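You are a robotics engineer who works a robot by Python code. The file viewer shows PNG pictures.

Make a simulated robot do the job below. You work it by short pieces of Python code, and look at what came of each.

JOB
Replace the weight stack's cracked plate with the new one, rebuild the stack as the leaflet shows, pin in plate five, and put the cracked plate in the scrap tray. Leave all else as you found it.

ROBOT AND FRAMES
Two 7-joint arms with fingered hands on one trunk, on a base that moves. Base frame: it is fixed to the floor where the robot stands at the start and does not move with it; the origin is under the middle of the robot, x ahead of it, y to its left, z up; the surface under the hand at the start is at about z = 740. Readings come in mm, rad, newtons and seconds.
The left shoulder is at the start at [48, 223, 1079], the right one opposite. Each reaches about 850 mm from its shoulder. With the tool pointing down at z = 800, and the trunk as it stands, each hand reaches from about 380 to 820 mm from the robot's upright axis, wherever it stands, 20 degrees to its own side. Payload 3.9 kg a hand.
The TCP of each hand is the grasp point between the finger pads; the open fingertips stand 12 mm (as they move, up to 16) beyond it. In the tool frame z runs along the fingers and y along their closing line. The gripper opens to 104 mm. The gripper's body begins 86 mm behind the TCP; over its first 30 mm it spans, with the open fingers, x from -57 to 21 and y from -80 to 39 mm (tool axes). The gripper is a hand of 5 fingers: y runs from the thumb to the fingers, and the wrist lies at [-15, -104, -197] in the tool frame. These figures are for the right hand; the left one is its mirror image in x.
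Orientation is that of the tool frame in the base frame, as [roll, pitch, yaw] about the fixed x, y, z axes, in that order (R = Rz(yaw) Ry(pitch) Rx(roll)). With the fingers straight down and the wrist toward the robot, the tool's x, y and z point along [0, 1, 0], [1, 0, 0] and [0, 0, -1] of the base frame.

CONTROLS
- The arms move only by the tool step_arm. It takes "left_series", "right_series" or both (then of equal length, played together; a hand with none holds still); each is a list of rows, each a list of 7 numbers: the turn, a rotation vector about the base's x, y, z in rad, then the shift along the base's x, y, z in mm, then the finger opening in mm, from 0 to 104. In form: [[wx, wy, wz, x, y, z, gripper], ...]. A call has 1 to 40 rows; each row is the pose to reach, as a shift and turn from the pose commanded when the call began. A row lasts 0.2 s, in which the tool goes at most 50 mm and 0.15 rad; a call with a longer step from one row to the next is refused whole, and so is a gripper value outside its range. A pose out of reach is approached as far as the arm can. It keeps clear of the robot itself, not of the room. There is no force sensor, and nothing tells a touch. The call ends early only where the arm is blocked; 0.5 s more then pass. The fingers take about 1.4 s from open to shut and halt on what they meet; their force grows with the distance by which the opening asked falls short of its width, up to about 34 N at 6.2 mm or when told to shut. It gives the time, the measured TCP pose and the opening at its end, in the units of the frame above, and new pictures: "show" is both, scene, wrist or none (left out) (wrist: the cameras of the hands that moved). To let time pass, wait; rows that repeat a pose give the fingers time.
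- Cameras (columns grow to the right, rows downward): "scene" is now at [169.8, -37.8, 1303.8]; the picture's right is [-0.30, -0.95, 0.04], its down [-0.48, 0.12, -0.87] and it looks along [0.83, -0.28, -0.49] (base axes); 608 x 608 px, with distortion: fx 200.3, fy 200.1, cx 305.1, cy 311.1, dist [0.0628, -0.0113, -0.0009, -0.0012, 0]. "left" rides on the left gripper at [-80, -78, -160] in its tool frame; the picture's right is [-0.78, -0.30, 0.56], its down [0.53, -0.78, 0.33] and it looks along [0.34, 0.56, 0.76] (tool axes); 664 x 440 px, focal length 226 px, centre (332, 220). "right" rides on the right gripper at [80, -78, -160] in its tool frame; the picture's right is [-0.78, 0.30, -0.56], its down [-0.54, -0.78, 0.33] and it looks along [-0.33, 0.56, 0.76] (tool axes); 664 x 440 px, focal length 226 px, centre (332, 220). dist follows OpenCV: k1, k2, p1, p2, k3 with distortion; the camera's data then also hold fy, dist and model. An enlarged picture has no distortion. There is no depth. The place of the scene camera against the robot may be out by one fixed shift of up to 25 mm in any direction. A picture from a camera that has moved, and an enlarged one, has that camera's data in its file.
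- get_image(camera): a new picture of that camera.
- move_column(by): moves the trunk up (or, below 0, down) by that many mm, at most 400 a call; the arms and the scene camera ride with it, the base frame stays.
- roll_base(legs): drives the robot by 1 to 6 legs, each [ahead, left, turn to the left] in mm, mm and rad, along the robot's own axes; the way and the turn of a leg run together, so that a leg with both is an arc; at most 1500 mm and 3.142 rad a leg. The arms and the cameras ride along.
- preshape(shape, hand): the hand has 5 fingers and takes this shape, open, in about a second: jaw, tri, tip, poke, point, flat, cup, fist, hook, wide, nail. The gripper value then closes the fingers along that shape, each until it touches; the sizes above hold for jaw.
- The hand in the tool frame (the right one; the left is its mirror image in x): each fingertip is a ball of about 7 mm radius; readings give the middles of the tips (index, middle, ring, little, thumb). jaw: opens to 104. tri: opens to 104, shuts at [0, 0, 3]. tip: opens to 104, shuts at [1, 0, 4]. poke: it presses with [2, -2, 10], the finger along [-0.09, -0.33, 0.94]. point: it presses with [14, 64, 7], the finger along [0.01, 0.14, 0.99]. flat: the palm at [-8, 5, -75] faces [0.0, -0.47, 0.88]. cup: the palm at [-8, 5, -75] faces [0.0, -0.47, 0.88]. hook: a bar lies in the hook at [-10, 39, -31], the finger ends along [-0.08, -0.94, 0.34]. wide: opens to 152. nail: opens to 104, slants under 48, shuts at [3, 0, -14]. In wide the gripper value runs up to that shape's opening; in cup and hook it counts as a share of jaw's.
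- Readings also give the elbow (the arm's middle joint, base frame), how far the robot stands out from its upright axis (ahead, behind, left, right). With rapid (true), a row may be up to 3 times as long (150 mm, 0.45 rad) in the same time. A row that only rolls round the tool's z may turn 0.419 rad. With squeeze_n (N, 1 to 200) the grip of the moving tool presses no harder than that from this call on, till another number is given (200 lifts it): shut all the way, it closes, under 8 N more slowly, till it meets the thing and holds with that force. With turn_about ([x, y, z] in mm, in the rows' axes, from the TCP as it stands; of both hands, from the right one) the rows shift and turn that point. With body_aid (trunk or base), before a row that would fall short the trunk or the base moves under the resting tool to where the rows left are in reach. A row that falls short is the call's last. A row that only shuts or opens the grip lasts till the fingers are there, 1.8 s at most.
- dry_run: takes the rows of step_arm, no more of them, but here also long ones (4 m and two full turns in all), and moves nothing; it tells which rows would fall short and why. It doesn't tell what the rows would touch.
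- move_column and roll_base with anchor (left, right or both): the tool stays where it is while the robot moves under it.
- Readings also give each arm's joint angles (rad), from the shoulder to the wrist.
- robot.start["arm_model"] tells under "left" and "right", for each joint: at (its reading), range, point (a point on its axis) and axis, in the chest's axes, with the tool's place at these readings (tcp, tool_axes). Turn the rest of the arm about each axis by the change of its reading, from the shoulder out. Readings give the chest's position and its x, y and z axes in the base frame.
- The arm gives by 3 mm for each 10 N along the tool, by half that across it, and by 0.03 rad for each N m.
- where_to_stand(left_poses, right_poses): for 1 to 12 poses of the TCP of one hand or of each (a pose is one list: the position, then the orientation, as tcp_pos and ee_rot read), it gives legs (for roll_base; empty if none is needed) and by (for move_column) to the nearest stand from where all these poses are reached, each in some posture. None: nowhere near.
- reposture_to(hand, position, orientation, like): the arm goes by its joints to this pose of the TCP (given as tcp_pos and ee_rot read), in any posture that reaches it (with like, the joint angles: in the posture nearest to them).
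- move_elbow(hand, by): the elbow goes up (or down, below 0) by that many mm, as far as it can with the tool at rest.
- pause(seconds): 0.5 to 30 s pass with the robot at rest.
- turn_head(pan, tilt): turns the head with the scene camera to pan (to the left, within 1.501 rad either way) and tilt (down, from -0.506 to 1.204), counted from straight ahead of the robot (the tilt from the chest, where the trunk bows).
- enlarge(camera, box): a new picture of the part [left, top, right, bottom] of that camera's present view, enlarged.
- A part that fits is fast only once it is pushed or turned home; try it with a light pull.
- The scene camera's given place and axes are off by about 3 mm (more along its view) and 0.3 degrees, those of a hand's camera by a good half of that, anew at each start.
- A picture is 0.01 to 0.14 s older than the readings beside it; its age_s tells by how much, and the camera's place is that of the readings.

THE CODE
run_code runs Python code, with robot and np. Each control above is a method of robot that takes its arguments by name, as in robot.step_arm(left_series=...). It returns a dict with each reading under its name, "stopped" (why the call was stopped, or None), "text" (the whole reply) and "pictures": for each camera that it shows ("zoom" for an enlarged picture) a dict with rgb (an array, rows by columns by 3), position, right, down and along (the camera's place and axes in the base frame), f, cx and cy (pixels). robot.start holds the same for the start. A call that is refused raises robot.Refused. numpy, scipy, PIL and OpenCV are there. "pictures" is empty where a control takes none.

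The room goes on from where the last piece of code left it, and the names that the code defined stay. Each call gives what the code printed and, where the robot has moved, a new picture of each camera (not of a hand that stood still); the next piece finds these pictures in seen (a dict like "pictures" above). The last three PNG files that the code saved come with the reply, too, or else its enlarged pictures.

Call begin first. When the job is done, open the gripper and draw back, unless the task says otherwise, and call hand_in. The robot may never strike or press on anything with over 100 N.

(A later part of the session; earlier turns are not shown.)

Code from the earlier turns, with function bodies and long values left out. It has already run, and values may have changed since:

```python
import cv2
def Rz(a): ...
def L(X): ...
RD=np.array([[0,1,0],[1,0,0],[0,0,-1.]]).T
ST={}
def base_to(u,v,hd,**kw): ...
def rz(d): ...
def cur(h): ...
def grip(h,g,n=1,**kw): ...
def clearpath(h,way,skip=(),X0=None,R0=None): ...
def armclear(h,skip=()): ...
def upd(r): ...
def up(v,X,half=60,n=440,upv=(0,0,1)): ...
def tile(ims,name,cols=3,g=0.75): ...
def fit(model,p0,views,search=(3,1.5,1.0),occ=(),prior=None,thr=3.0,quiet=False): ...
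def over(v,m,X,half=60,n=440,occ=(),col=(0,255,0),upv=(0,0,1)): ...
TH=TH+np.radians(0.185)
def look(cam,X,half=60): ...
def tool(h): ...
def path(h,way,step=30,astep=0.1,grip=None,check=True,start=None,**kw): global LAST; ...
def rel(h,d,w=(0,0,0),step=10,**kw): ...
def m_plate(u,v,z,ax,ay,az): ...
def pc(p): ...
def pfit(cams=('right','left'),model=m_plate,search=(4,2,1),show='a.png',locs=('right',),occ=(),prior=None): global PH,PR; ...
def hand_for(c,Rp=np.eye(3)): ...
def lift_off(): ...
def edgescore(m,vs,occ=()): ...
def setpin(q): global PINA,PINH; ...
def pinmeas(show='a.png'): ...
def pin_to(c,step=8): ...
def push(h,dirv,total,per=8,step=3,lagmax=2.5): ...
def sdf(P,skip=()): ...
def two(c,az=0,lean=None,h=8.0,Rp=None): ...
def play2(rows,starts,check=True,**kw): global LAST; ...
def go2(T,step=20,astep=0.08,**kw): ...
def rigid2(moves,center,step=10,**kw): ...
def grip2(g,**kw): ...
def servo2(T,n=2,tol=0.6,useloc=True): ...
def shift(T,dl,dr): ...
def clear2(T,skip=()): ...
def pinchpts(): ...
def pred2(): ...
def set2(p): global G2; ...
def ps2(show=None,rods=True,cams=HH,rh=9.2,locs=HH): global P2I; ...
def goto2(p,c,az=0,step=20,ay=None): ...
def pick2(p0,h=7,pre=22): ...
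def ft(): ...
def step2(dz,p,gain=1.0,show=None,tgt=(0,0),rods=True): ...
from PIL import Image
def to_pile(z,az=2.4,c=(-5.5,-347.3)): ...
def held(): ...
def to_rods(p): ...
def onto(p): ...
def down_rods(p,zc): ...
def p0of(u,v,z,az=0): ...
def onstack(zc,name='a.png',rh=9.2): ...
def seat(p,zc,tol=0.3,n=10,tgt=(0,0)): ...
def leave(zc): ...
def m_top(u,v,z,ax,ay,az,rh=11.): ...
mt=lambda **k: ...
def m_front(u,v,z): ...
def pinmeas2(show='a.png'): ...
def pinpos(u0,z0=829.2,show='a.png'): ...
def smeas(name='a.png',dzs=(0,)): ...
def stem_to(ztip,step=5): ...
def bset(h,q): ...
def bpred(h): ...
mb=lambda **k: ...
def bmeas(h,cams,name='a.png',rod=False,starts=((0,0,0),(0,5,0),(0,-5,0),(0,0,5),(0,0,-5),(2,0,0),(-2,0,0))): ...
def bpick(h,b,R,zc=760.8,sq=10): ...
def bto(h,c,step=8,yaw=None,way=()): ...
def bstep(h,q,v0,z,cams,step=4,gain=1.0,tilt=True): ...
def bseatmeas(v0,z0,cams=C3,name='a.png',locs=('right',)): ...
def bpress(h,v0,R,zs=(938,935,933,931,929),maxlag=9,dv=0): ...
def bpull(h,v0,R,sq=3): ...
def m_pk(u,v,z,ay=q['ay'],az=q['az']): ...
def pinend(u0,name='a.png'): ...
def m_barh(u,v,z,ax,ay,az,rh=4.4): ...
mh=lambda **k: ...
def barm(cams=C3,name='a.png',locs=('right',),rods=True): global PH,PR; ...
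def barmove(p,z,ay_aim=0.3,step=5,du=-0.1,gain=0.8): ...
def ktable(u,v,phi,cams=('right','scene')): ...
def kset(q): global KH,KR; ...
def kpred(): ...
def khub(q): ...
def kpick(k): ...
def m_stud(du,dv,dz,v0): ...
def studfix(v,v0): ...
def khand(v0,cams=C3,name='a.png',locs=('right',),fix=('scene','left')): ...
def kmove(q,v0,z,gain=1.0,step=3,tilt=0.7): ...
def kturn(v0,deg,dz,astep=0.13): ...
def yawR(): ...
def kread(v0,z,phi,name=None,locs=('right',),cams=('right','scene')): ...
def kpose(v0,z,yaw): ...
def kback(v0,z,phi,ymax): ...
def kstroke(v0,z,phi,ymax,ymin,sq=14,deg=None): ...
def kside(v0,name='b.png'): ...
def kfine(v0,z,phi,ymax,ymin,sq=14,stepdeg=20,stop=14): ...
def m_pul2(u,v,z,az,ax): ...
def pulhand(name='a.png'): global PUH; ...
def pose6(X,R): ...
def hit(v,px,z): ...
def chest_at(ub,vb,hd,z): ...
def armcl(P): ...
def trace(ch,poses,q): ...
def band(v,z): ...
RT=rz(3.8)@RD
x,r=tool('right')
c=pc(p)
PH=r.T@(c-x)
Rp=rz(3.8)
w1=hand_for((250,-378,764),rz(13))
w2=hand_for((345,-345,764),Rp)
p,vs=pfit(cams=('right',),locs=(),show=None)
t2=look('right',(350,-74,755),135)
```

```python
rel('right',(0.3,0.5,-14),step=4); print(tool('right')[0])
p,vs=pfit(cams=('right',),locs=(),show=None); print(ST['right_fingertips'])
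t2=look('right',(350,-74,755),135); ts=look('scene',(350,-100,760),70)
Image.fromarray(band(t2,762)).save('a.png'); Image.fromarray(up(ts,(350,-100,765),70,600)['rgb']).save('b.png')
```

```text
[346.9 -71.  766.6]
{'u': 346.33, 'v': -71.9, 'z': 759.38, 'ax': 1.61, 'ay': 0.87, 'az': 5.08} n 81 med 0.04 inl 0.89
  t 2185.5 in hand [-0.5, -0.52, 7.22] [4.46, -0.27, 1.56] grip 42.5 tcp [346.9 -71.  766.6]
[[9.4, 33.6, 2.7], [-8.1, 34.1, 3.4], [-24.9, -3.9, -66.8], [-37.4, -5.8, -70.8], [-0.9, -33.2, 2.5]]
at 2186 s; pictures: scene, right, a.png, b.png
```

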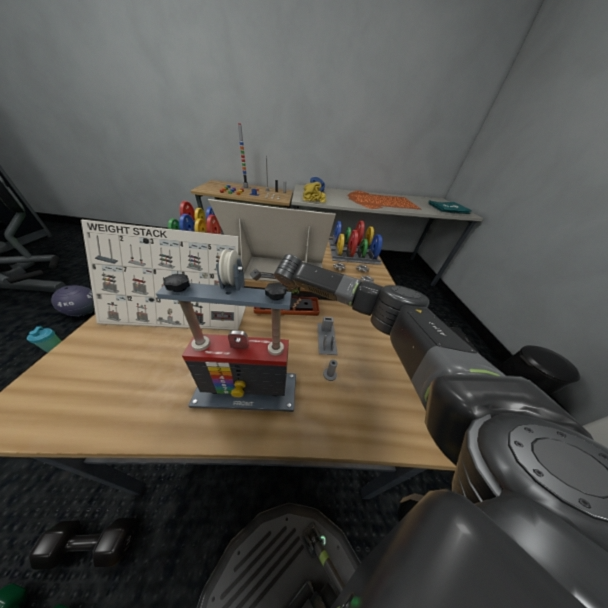

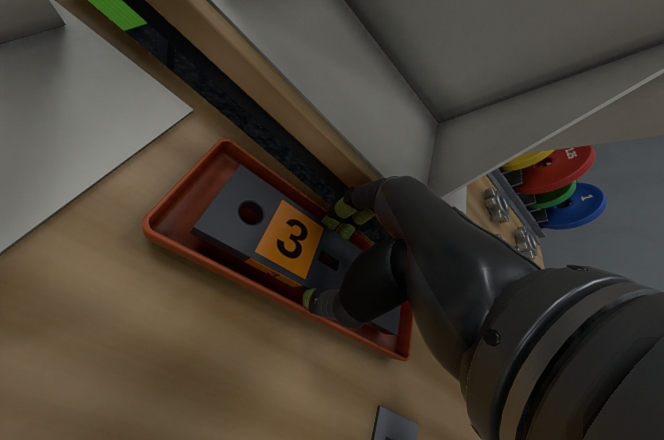

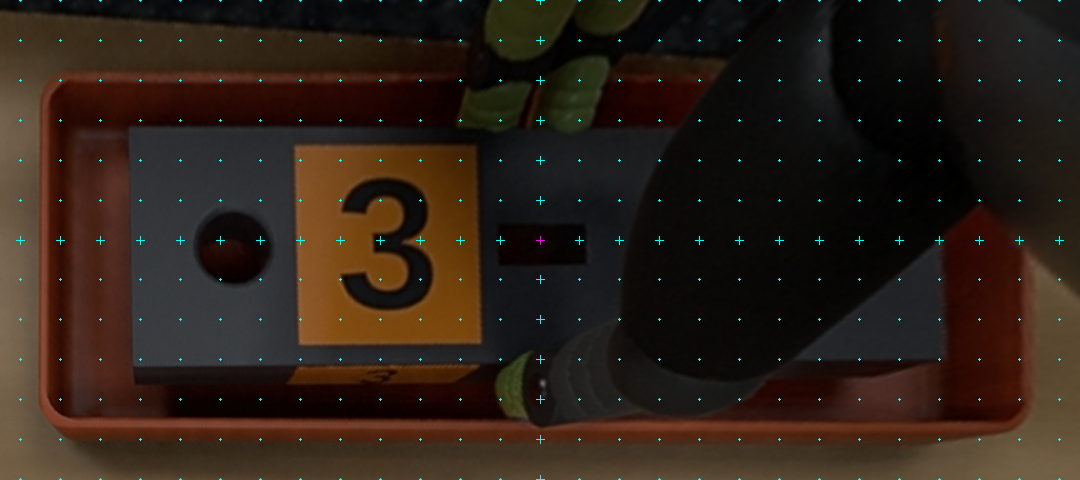

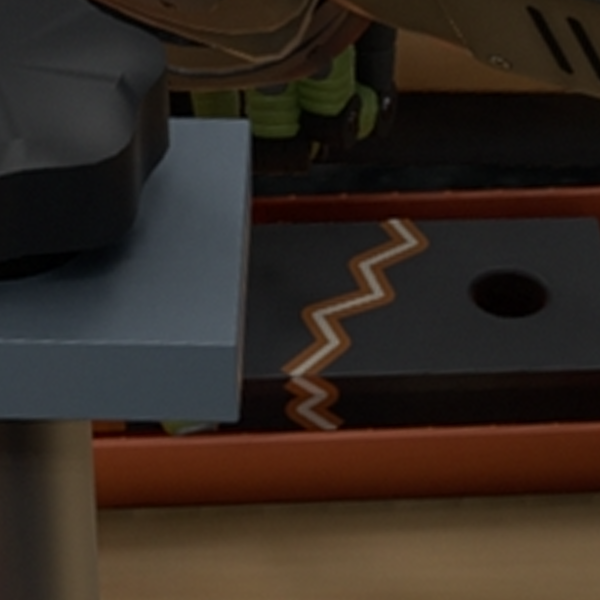

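```python
z0=tool('right')[0][2]
rel('right',(0.3,-1,-3),step=3); print(tool('right')[0],cur('right')[0],tool('right')[0][2]-z0)
p,vs=pfit(cams=('right',),locs=(),show=None); print(ST['right_fingertips'])
t2=look('right',(350,-74,755),135)
Image.fromarray(band(t2,762)).save('a.png')
```

```text
[346.7 -71.1 767.1] [346.2 -71.8 766.5] 0.5396285695101142
{'u': 346.94, 'v': -71.69, 'z': 760.28, 'ax': 0.22, 'ay': 0.28, 'az': 3.35} n 82 med 0.07 inl 0.94
  t 2186.2 in hand [-0.26, 0.31, 6.83] [3.08, -0.55, -0.21] grip 42.2 tcp [346.7 -71.1 767.1]
[[8.5, 34.1, 4.1], [-9.2, 33.2, 4.3], [-24.9, -3.9, -66.8], [-37.4, -5.8, -70.8], [0.0, -32.8, 3.6]]
at 2186 s; pictures: scene, a.png
```

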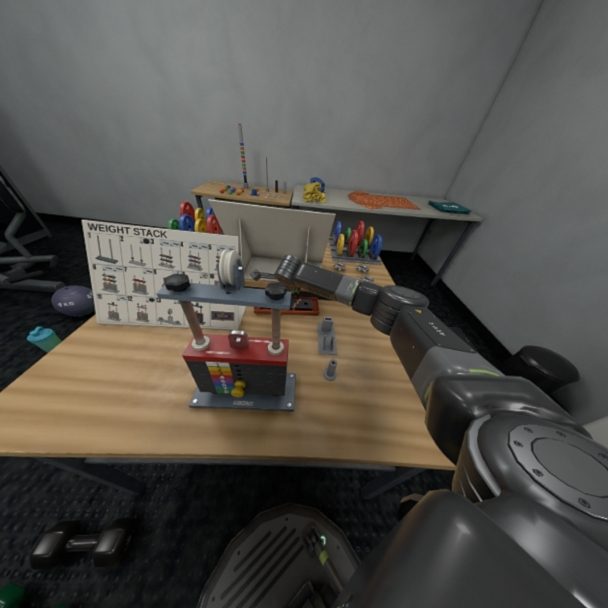

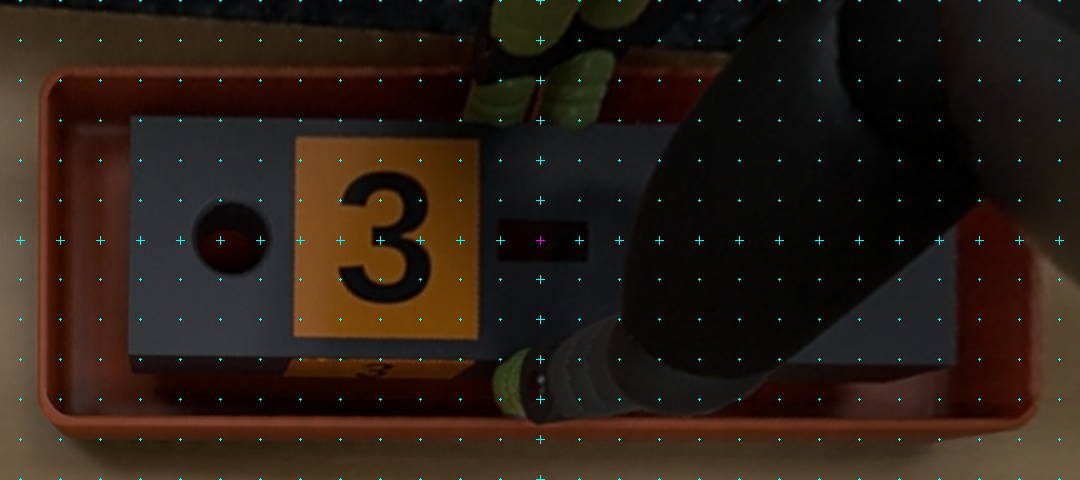

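```python
rel('right',(0,0,3.5),step=3); print(tool('right')[0])
for sq in (24,18,14,11,8,5,3):
    w=grip('right',30,n=3,squeeze_n=sq)
    v=look('right',(347,-73,755),112)
    best=None
    for z in (p['z'],p['z']-3,751.5):
        q=fit(m_plate,dict(p,z=z),[v],search=(3,2,1),quiet=True); sc=float(edgescore(m_plate(**q),[v],[]))
        if best is None or sc>best[0]: best=(sc,q)
    p=best[1]; print(sq,w,{k:round(a,1) for k,a in p.items()},round(best[0]),tool('right')[0],ST['right_fingertips'][0],ST['right_fingertips'][4])
    if p['z']<753: break
tile([over(v,m_plate(**p),(347,-73,755),125,700)],'a.png',1)
```

```text
[346.1 -73.  766.8]
24 43.3 {'u': 347.2, 'v': -73.4, 'z': 758.0, 'ax': 1.0, 'ay': 0.4, 'az': 2.2} 1928 [346.9 -72.5 766.5] [7.8, 34.1, 3.6] [1.9, -32.5, 3.1]
18 46.8 {'u': 346.5, 'v': -73.4, 'z': 759.0, 'ax': 2.8, 'ay': -0.2, 'az': 3.0} 1939 [346.7 -72.4 767.8] [9.4, 33.7, 4.5] [1.9, -32.5, 3.1]
14 33.9 {'u': 345.4, 'v': -73.9, 'z': 749.5, 'ax': -0.1, 'ay': -0.5, 'az': 2.4} 2077 [347.2 -72.3 770.9] [7.4, 20.0, 2.3] [1.1, -11.3, -0.9]
at 2190 s; pictures: scene, right, a.png
```

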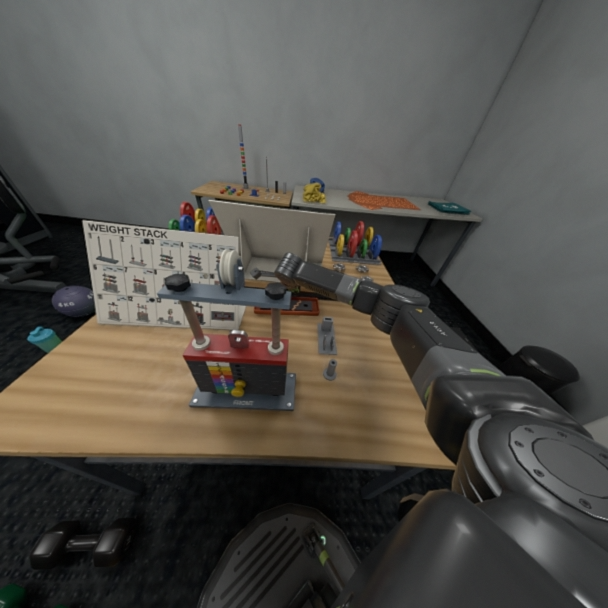

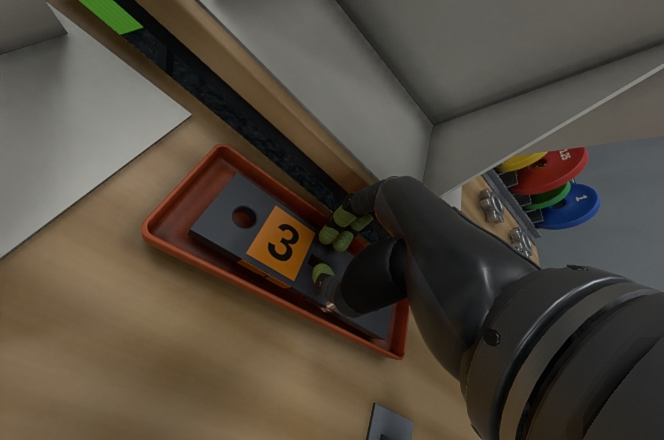

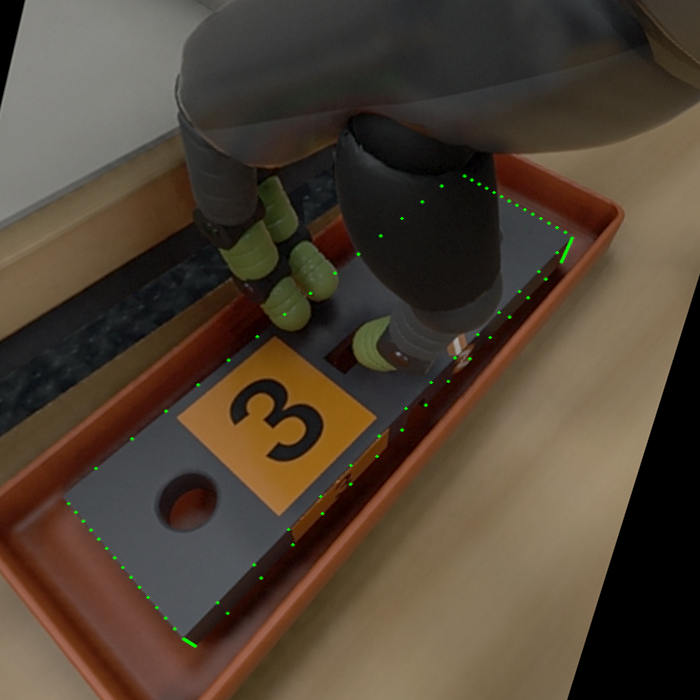

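```python
rel('right',(0,0,45),step=8); grip('right',76,squeeze_n=200)
way=[(np.array([350,-120,835.]),RT),(np.array([340,-260,860.]),RT),(np.array([280,-330,900.]),rz(10)@RD)]
print(clearpath('right',way,skip=('cr',))); print(path('right',way,step=25))
t2=look('right',(350,-74,755),135); ts=look('scene',(350,-74,755),135)
p=fit(m_plate,dict(p),[t2,ts],search=(3,2,1))
Image.fromarray(np.vstack([band(t2,762),band(ts,762)])).save('a.png')
```

```text
(29, 'leaflet', (80, -78, -160))
True
{'u': 344.95, 'v': -74.27, 'z': 752.47, 'ax': -0.04, 'ay': -0.46, 'az': 2.26} n 178 med 0.16 inl 0.76
at 2198 s; pictures: scene, right, a.png
```

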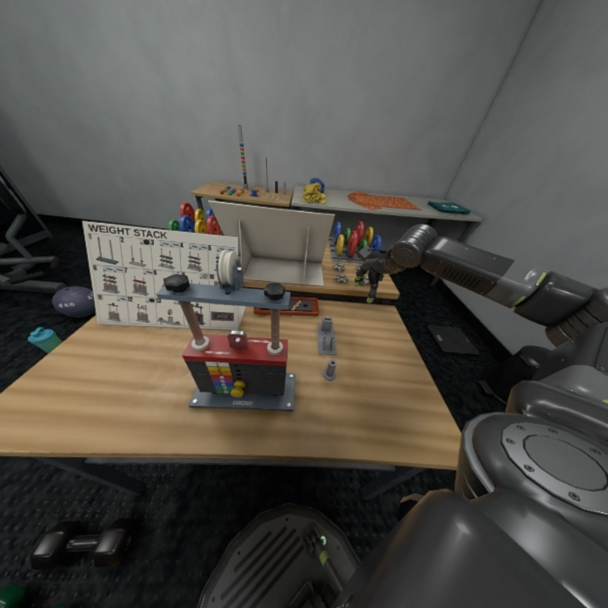

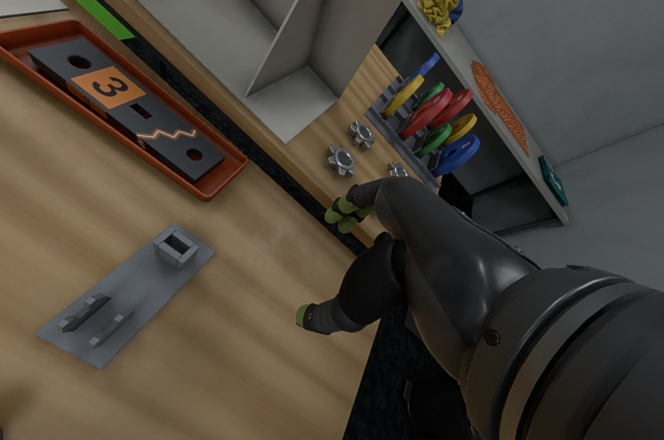

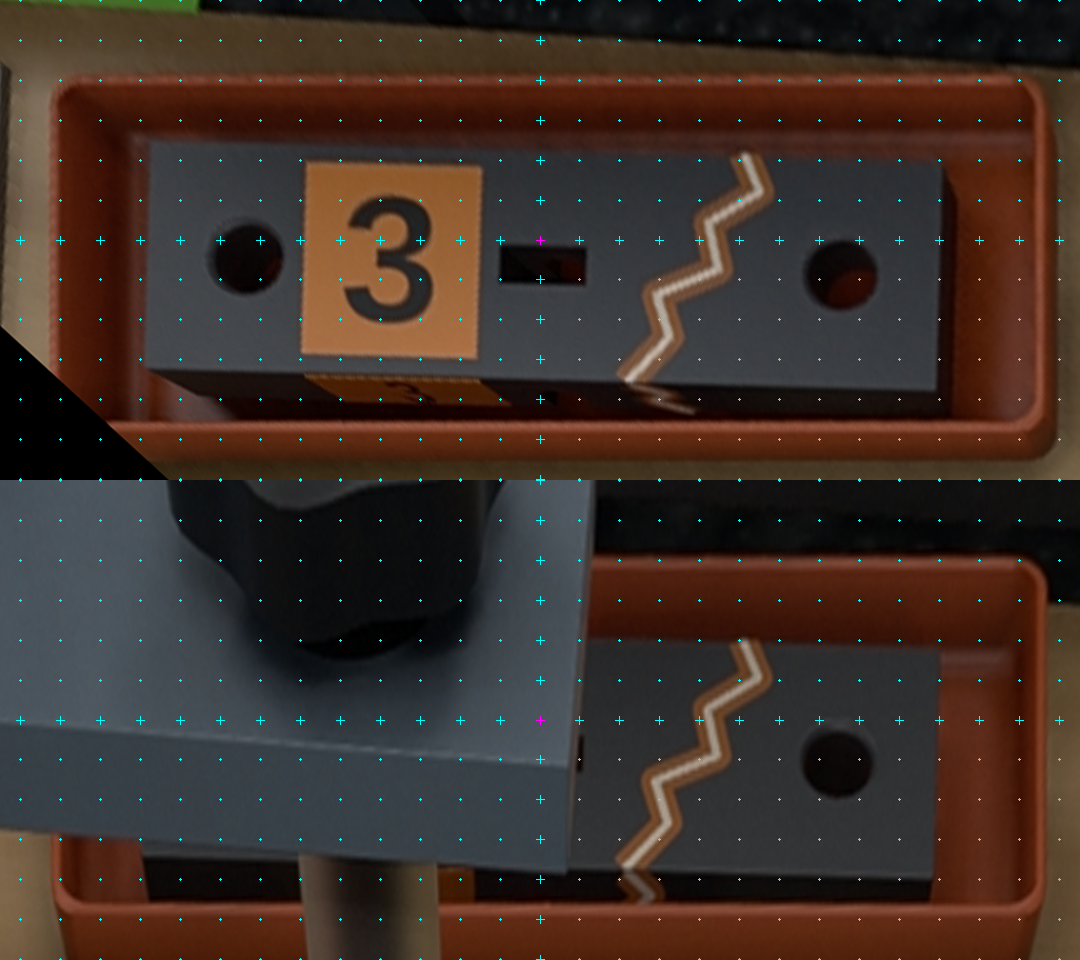

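```python
print(path('right',[(np.array([146,-380,930.]),rz(20)@RD)],step=25)); grip('right',104); grip('left',104)
x,y,h=ST['robot x, y, heading']; 
r=base_to(-520,-160,h); r=base_to(-540,-60,TH)
r=upd(robot.turn_head(pan=0,tilt=0.55)); print(cur('left')[0],cur('right')[0])
a=robot.start['pictures']['scene']['rgb']; b=robot.get_image(camera='scene')['pictures']['scene']['rgb']
Image.fromarray(np.hstack([a,b])).save('a.png')
r=robot.enlarge(camera='scene',box=[130,170,450,490]); Image.fromarray(r['pictures']['zoom']['rgb']).resize((1000,1000),Image.LANCZOS).save('b.png')
v=look('scene',(0,0,930),215); Image.fromarray(up(v,(0,0,930),215,900)['rgb']).save('c.png')
```

```text
True
base None [-521.3 -156.9    0. ] 0.275
base None [-535.7  -59.4    0. ] -0.394
[-245.6  318.6  929.9] [-231.9 -577.9  930.1]
at 2214 s; pictures: scene, right, left, a.png, b.png, c.png
```

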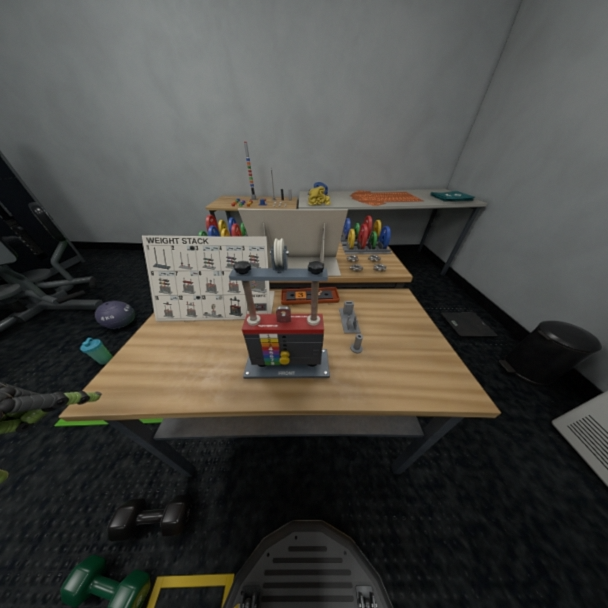

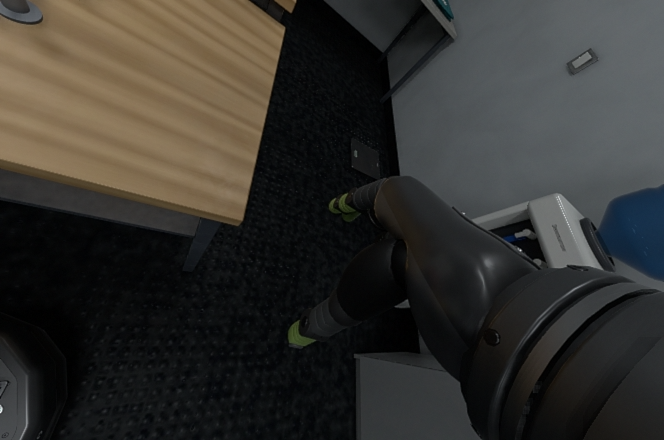

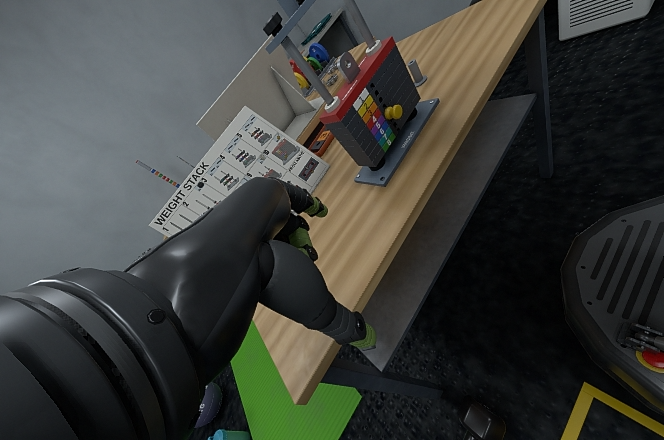

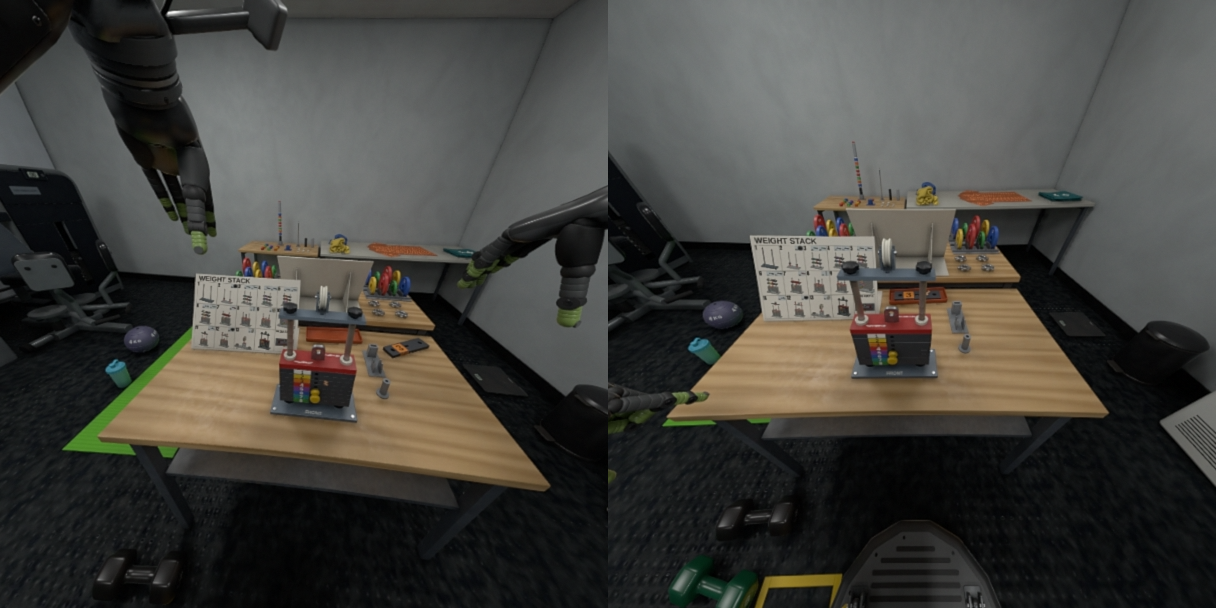

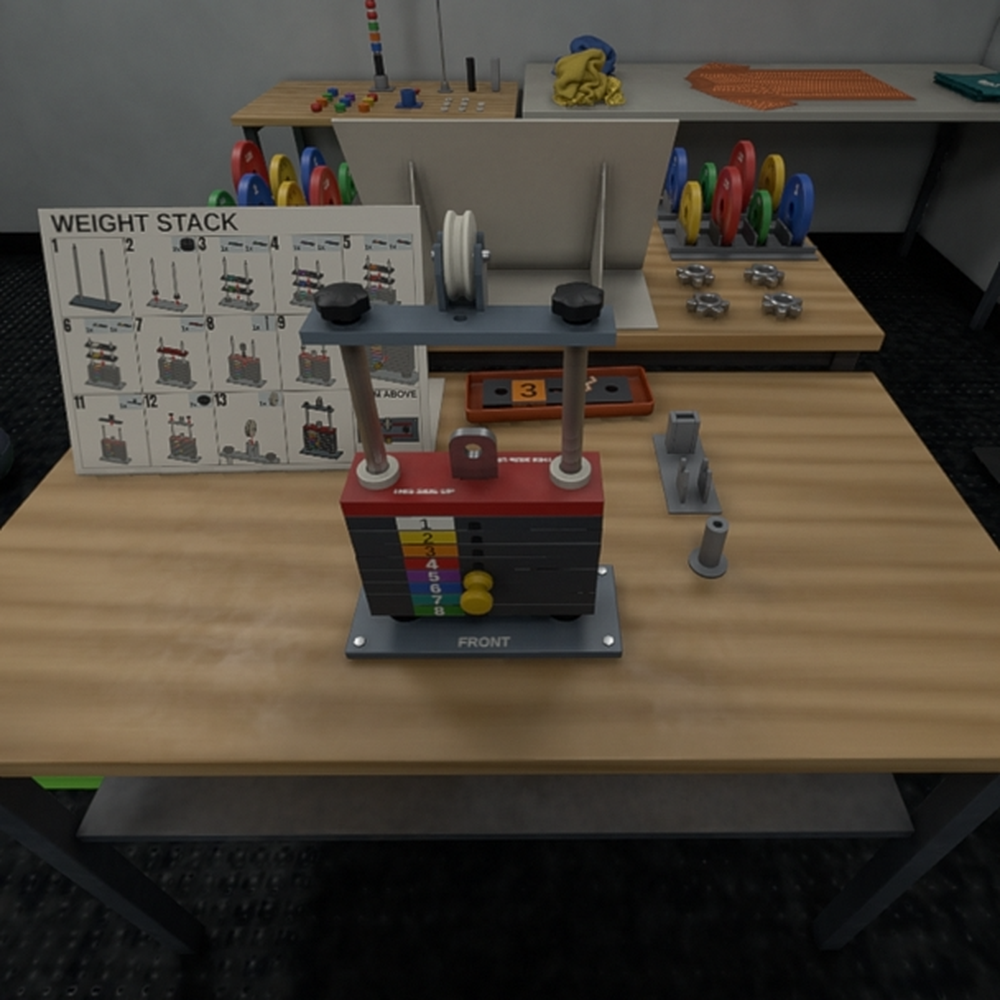

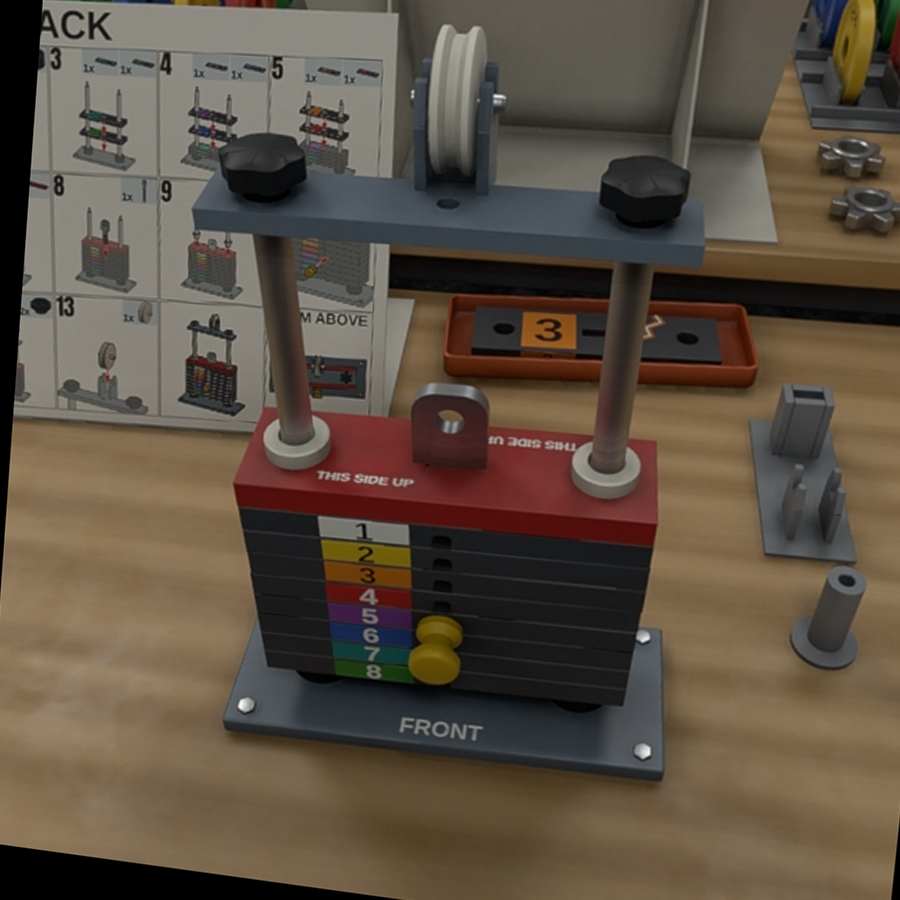

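```python
def top(p,z=745,half=560,n=700):
    B=Rz(-TH); C=L(p['position']); R=B@np.stack([p['right'],p['down'],p['along']],1)
    s=np.linspace(-half,half,n); A,Bv=np.meshgrid(s,-s); P=np.stack([150+Bv,-A,np.full_like(A,z)],-1).reshape(-1,3)
    c=(P-C)@R; K=np.array([[200.3,0,305.1],[0,200.1,311.1],[0,0,1]])
    uv=cv2.projectPoints(c,np.zeros(3),np.zeros(3),K,np.array([0.0628,-0.0113,-0.0009,-0.0012,0]))[0].reshape(n,n,2).astype(np.float32)
    im=cv2.remap(p['rgb'],uv[...,0],uv[...,1],cv2.INTER_CUBIC)
    for u,v in ((60,-225),(350,-74),(0,0),(200,60),(200,500),(160,-225)):
        cv2.drawMarker(im,(int((half-v)/(2*half)*n),int((half-(u-150))/(2*half)*n)),(0,255,255),cv2.MARKER_CROSS,9)
    return im[130:560]
r=upd(robot.pause(seconds=2))
Image.fromarray(np.vstack([top(robot.start['pictures']['scene']),top(robot.get_image(camera='scene')['pictures']['scene'])])).save('a.png')
for v0,ph in((-75,-13),(75,29)):
    print(v0,{k:round(a,1) for k,a in kread(v0,1060.7,ph,locs=(),cams=('scene',)).items()})
print(ST['left_grip_width'],ST['right_grip_width'])
```

```text
-75 {'u': -0.1, 'v': -74.8, 'z': 1060.6, 'phi': -13.5}
75 {'u': -0.1, 'v': 74.6, 'z': 1060.6, 'phi': 29.9}
92.7 98.4
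at 2223 s; pictures: scene, a.png
```

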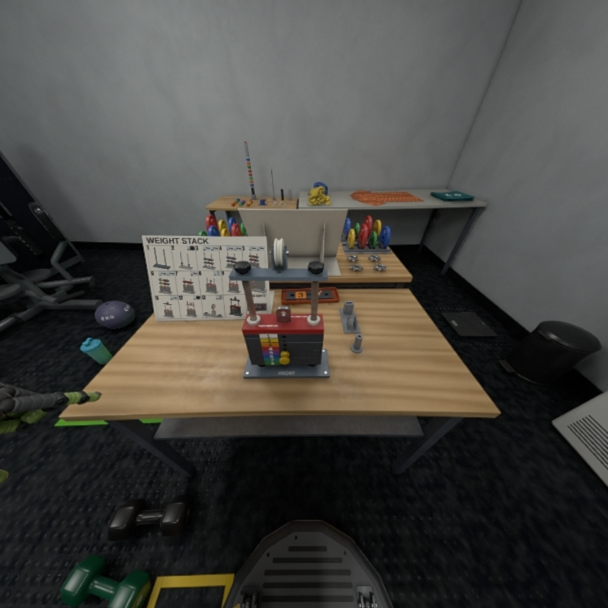

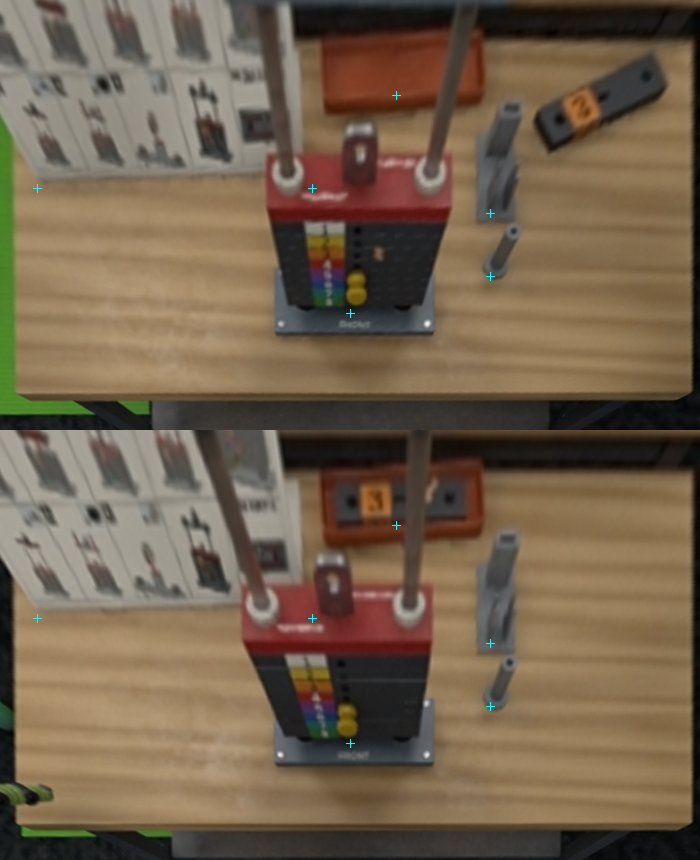

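Request:
hand_in()

```text
Handed in.
```

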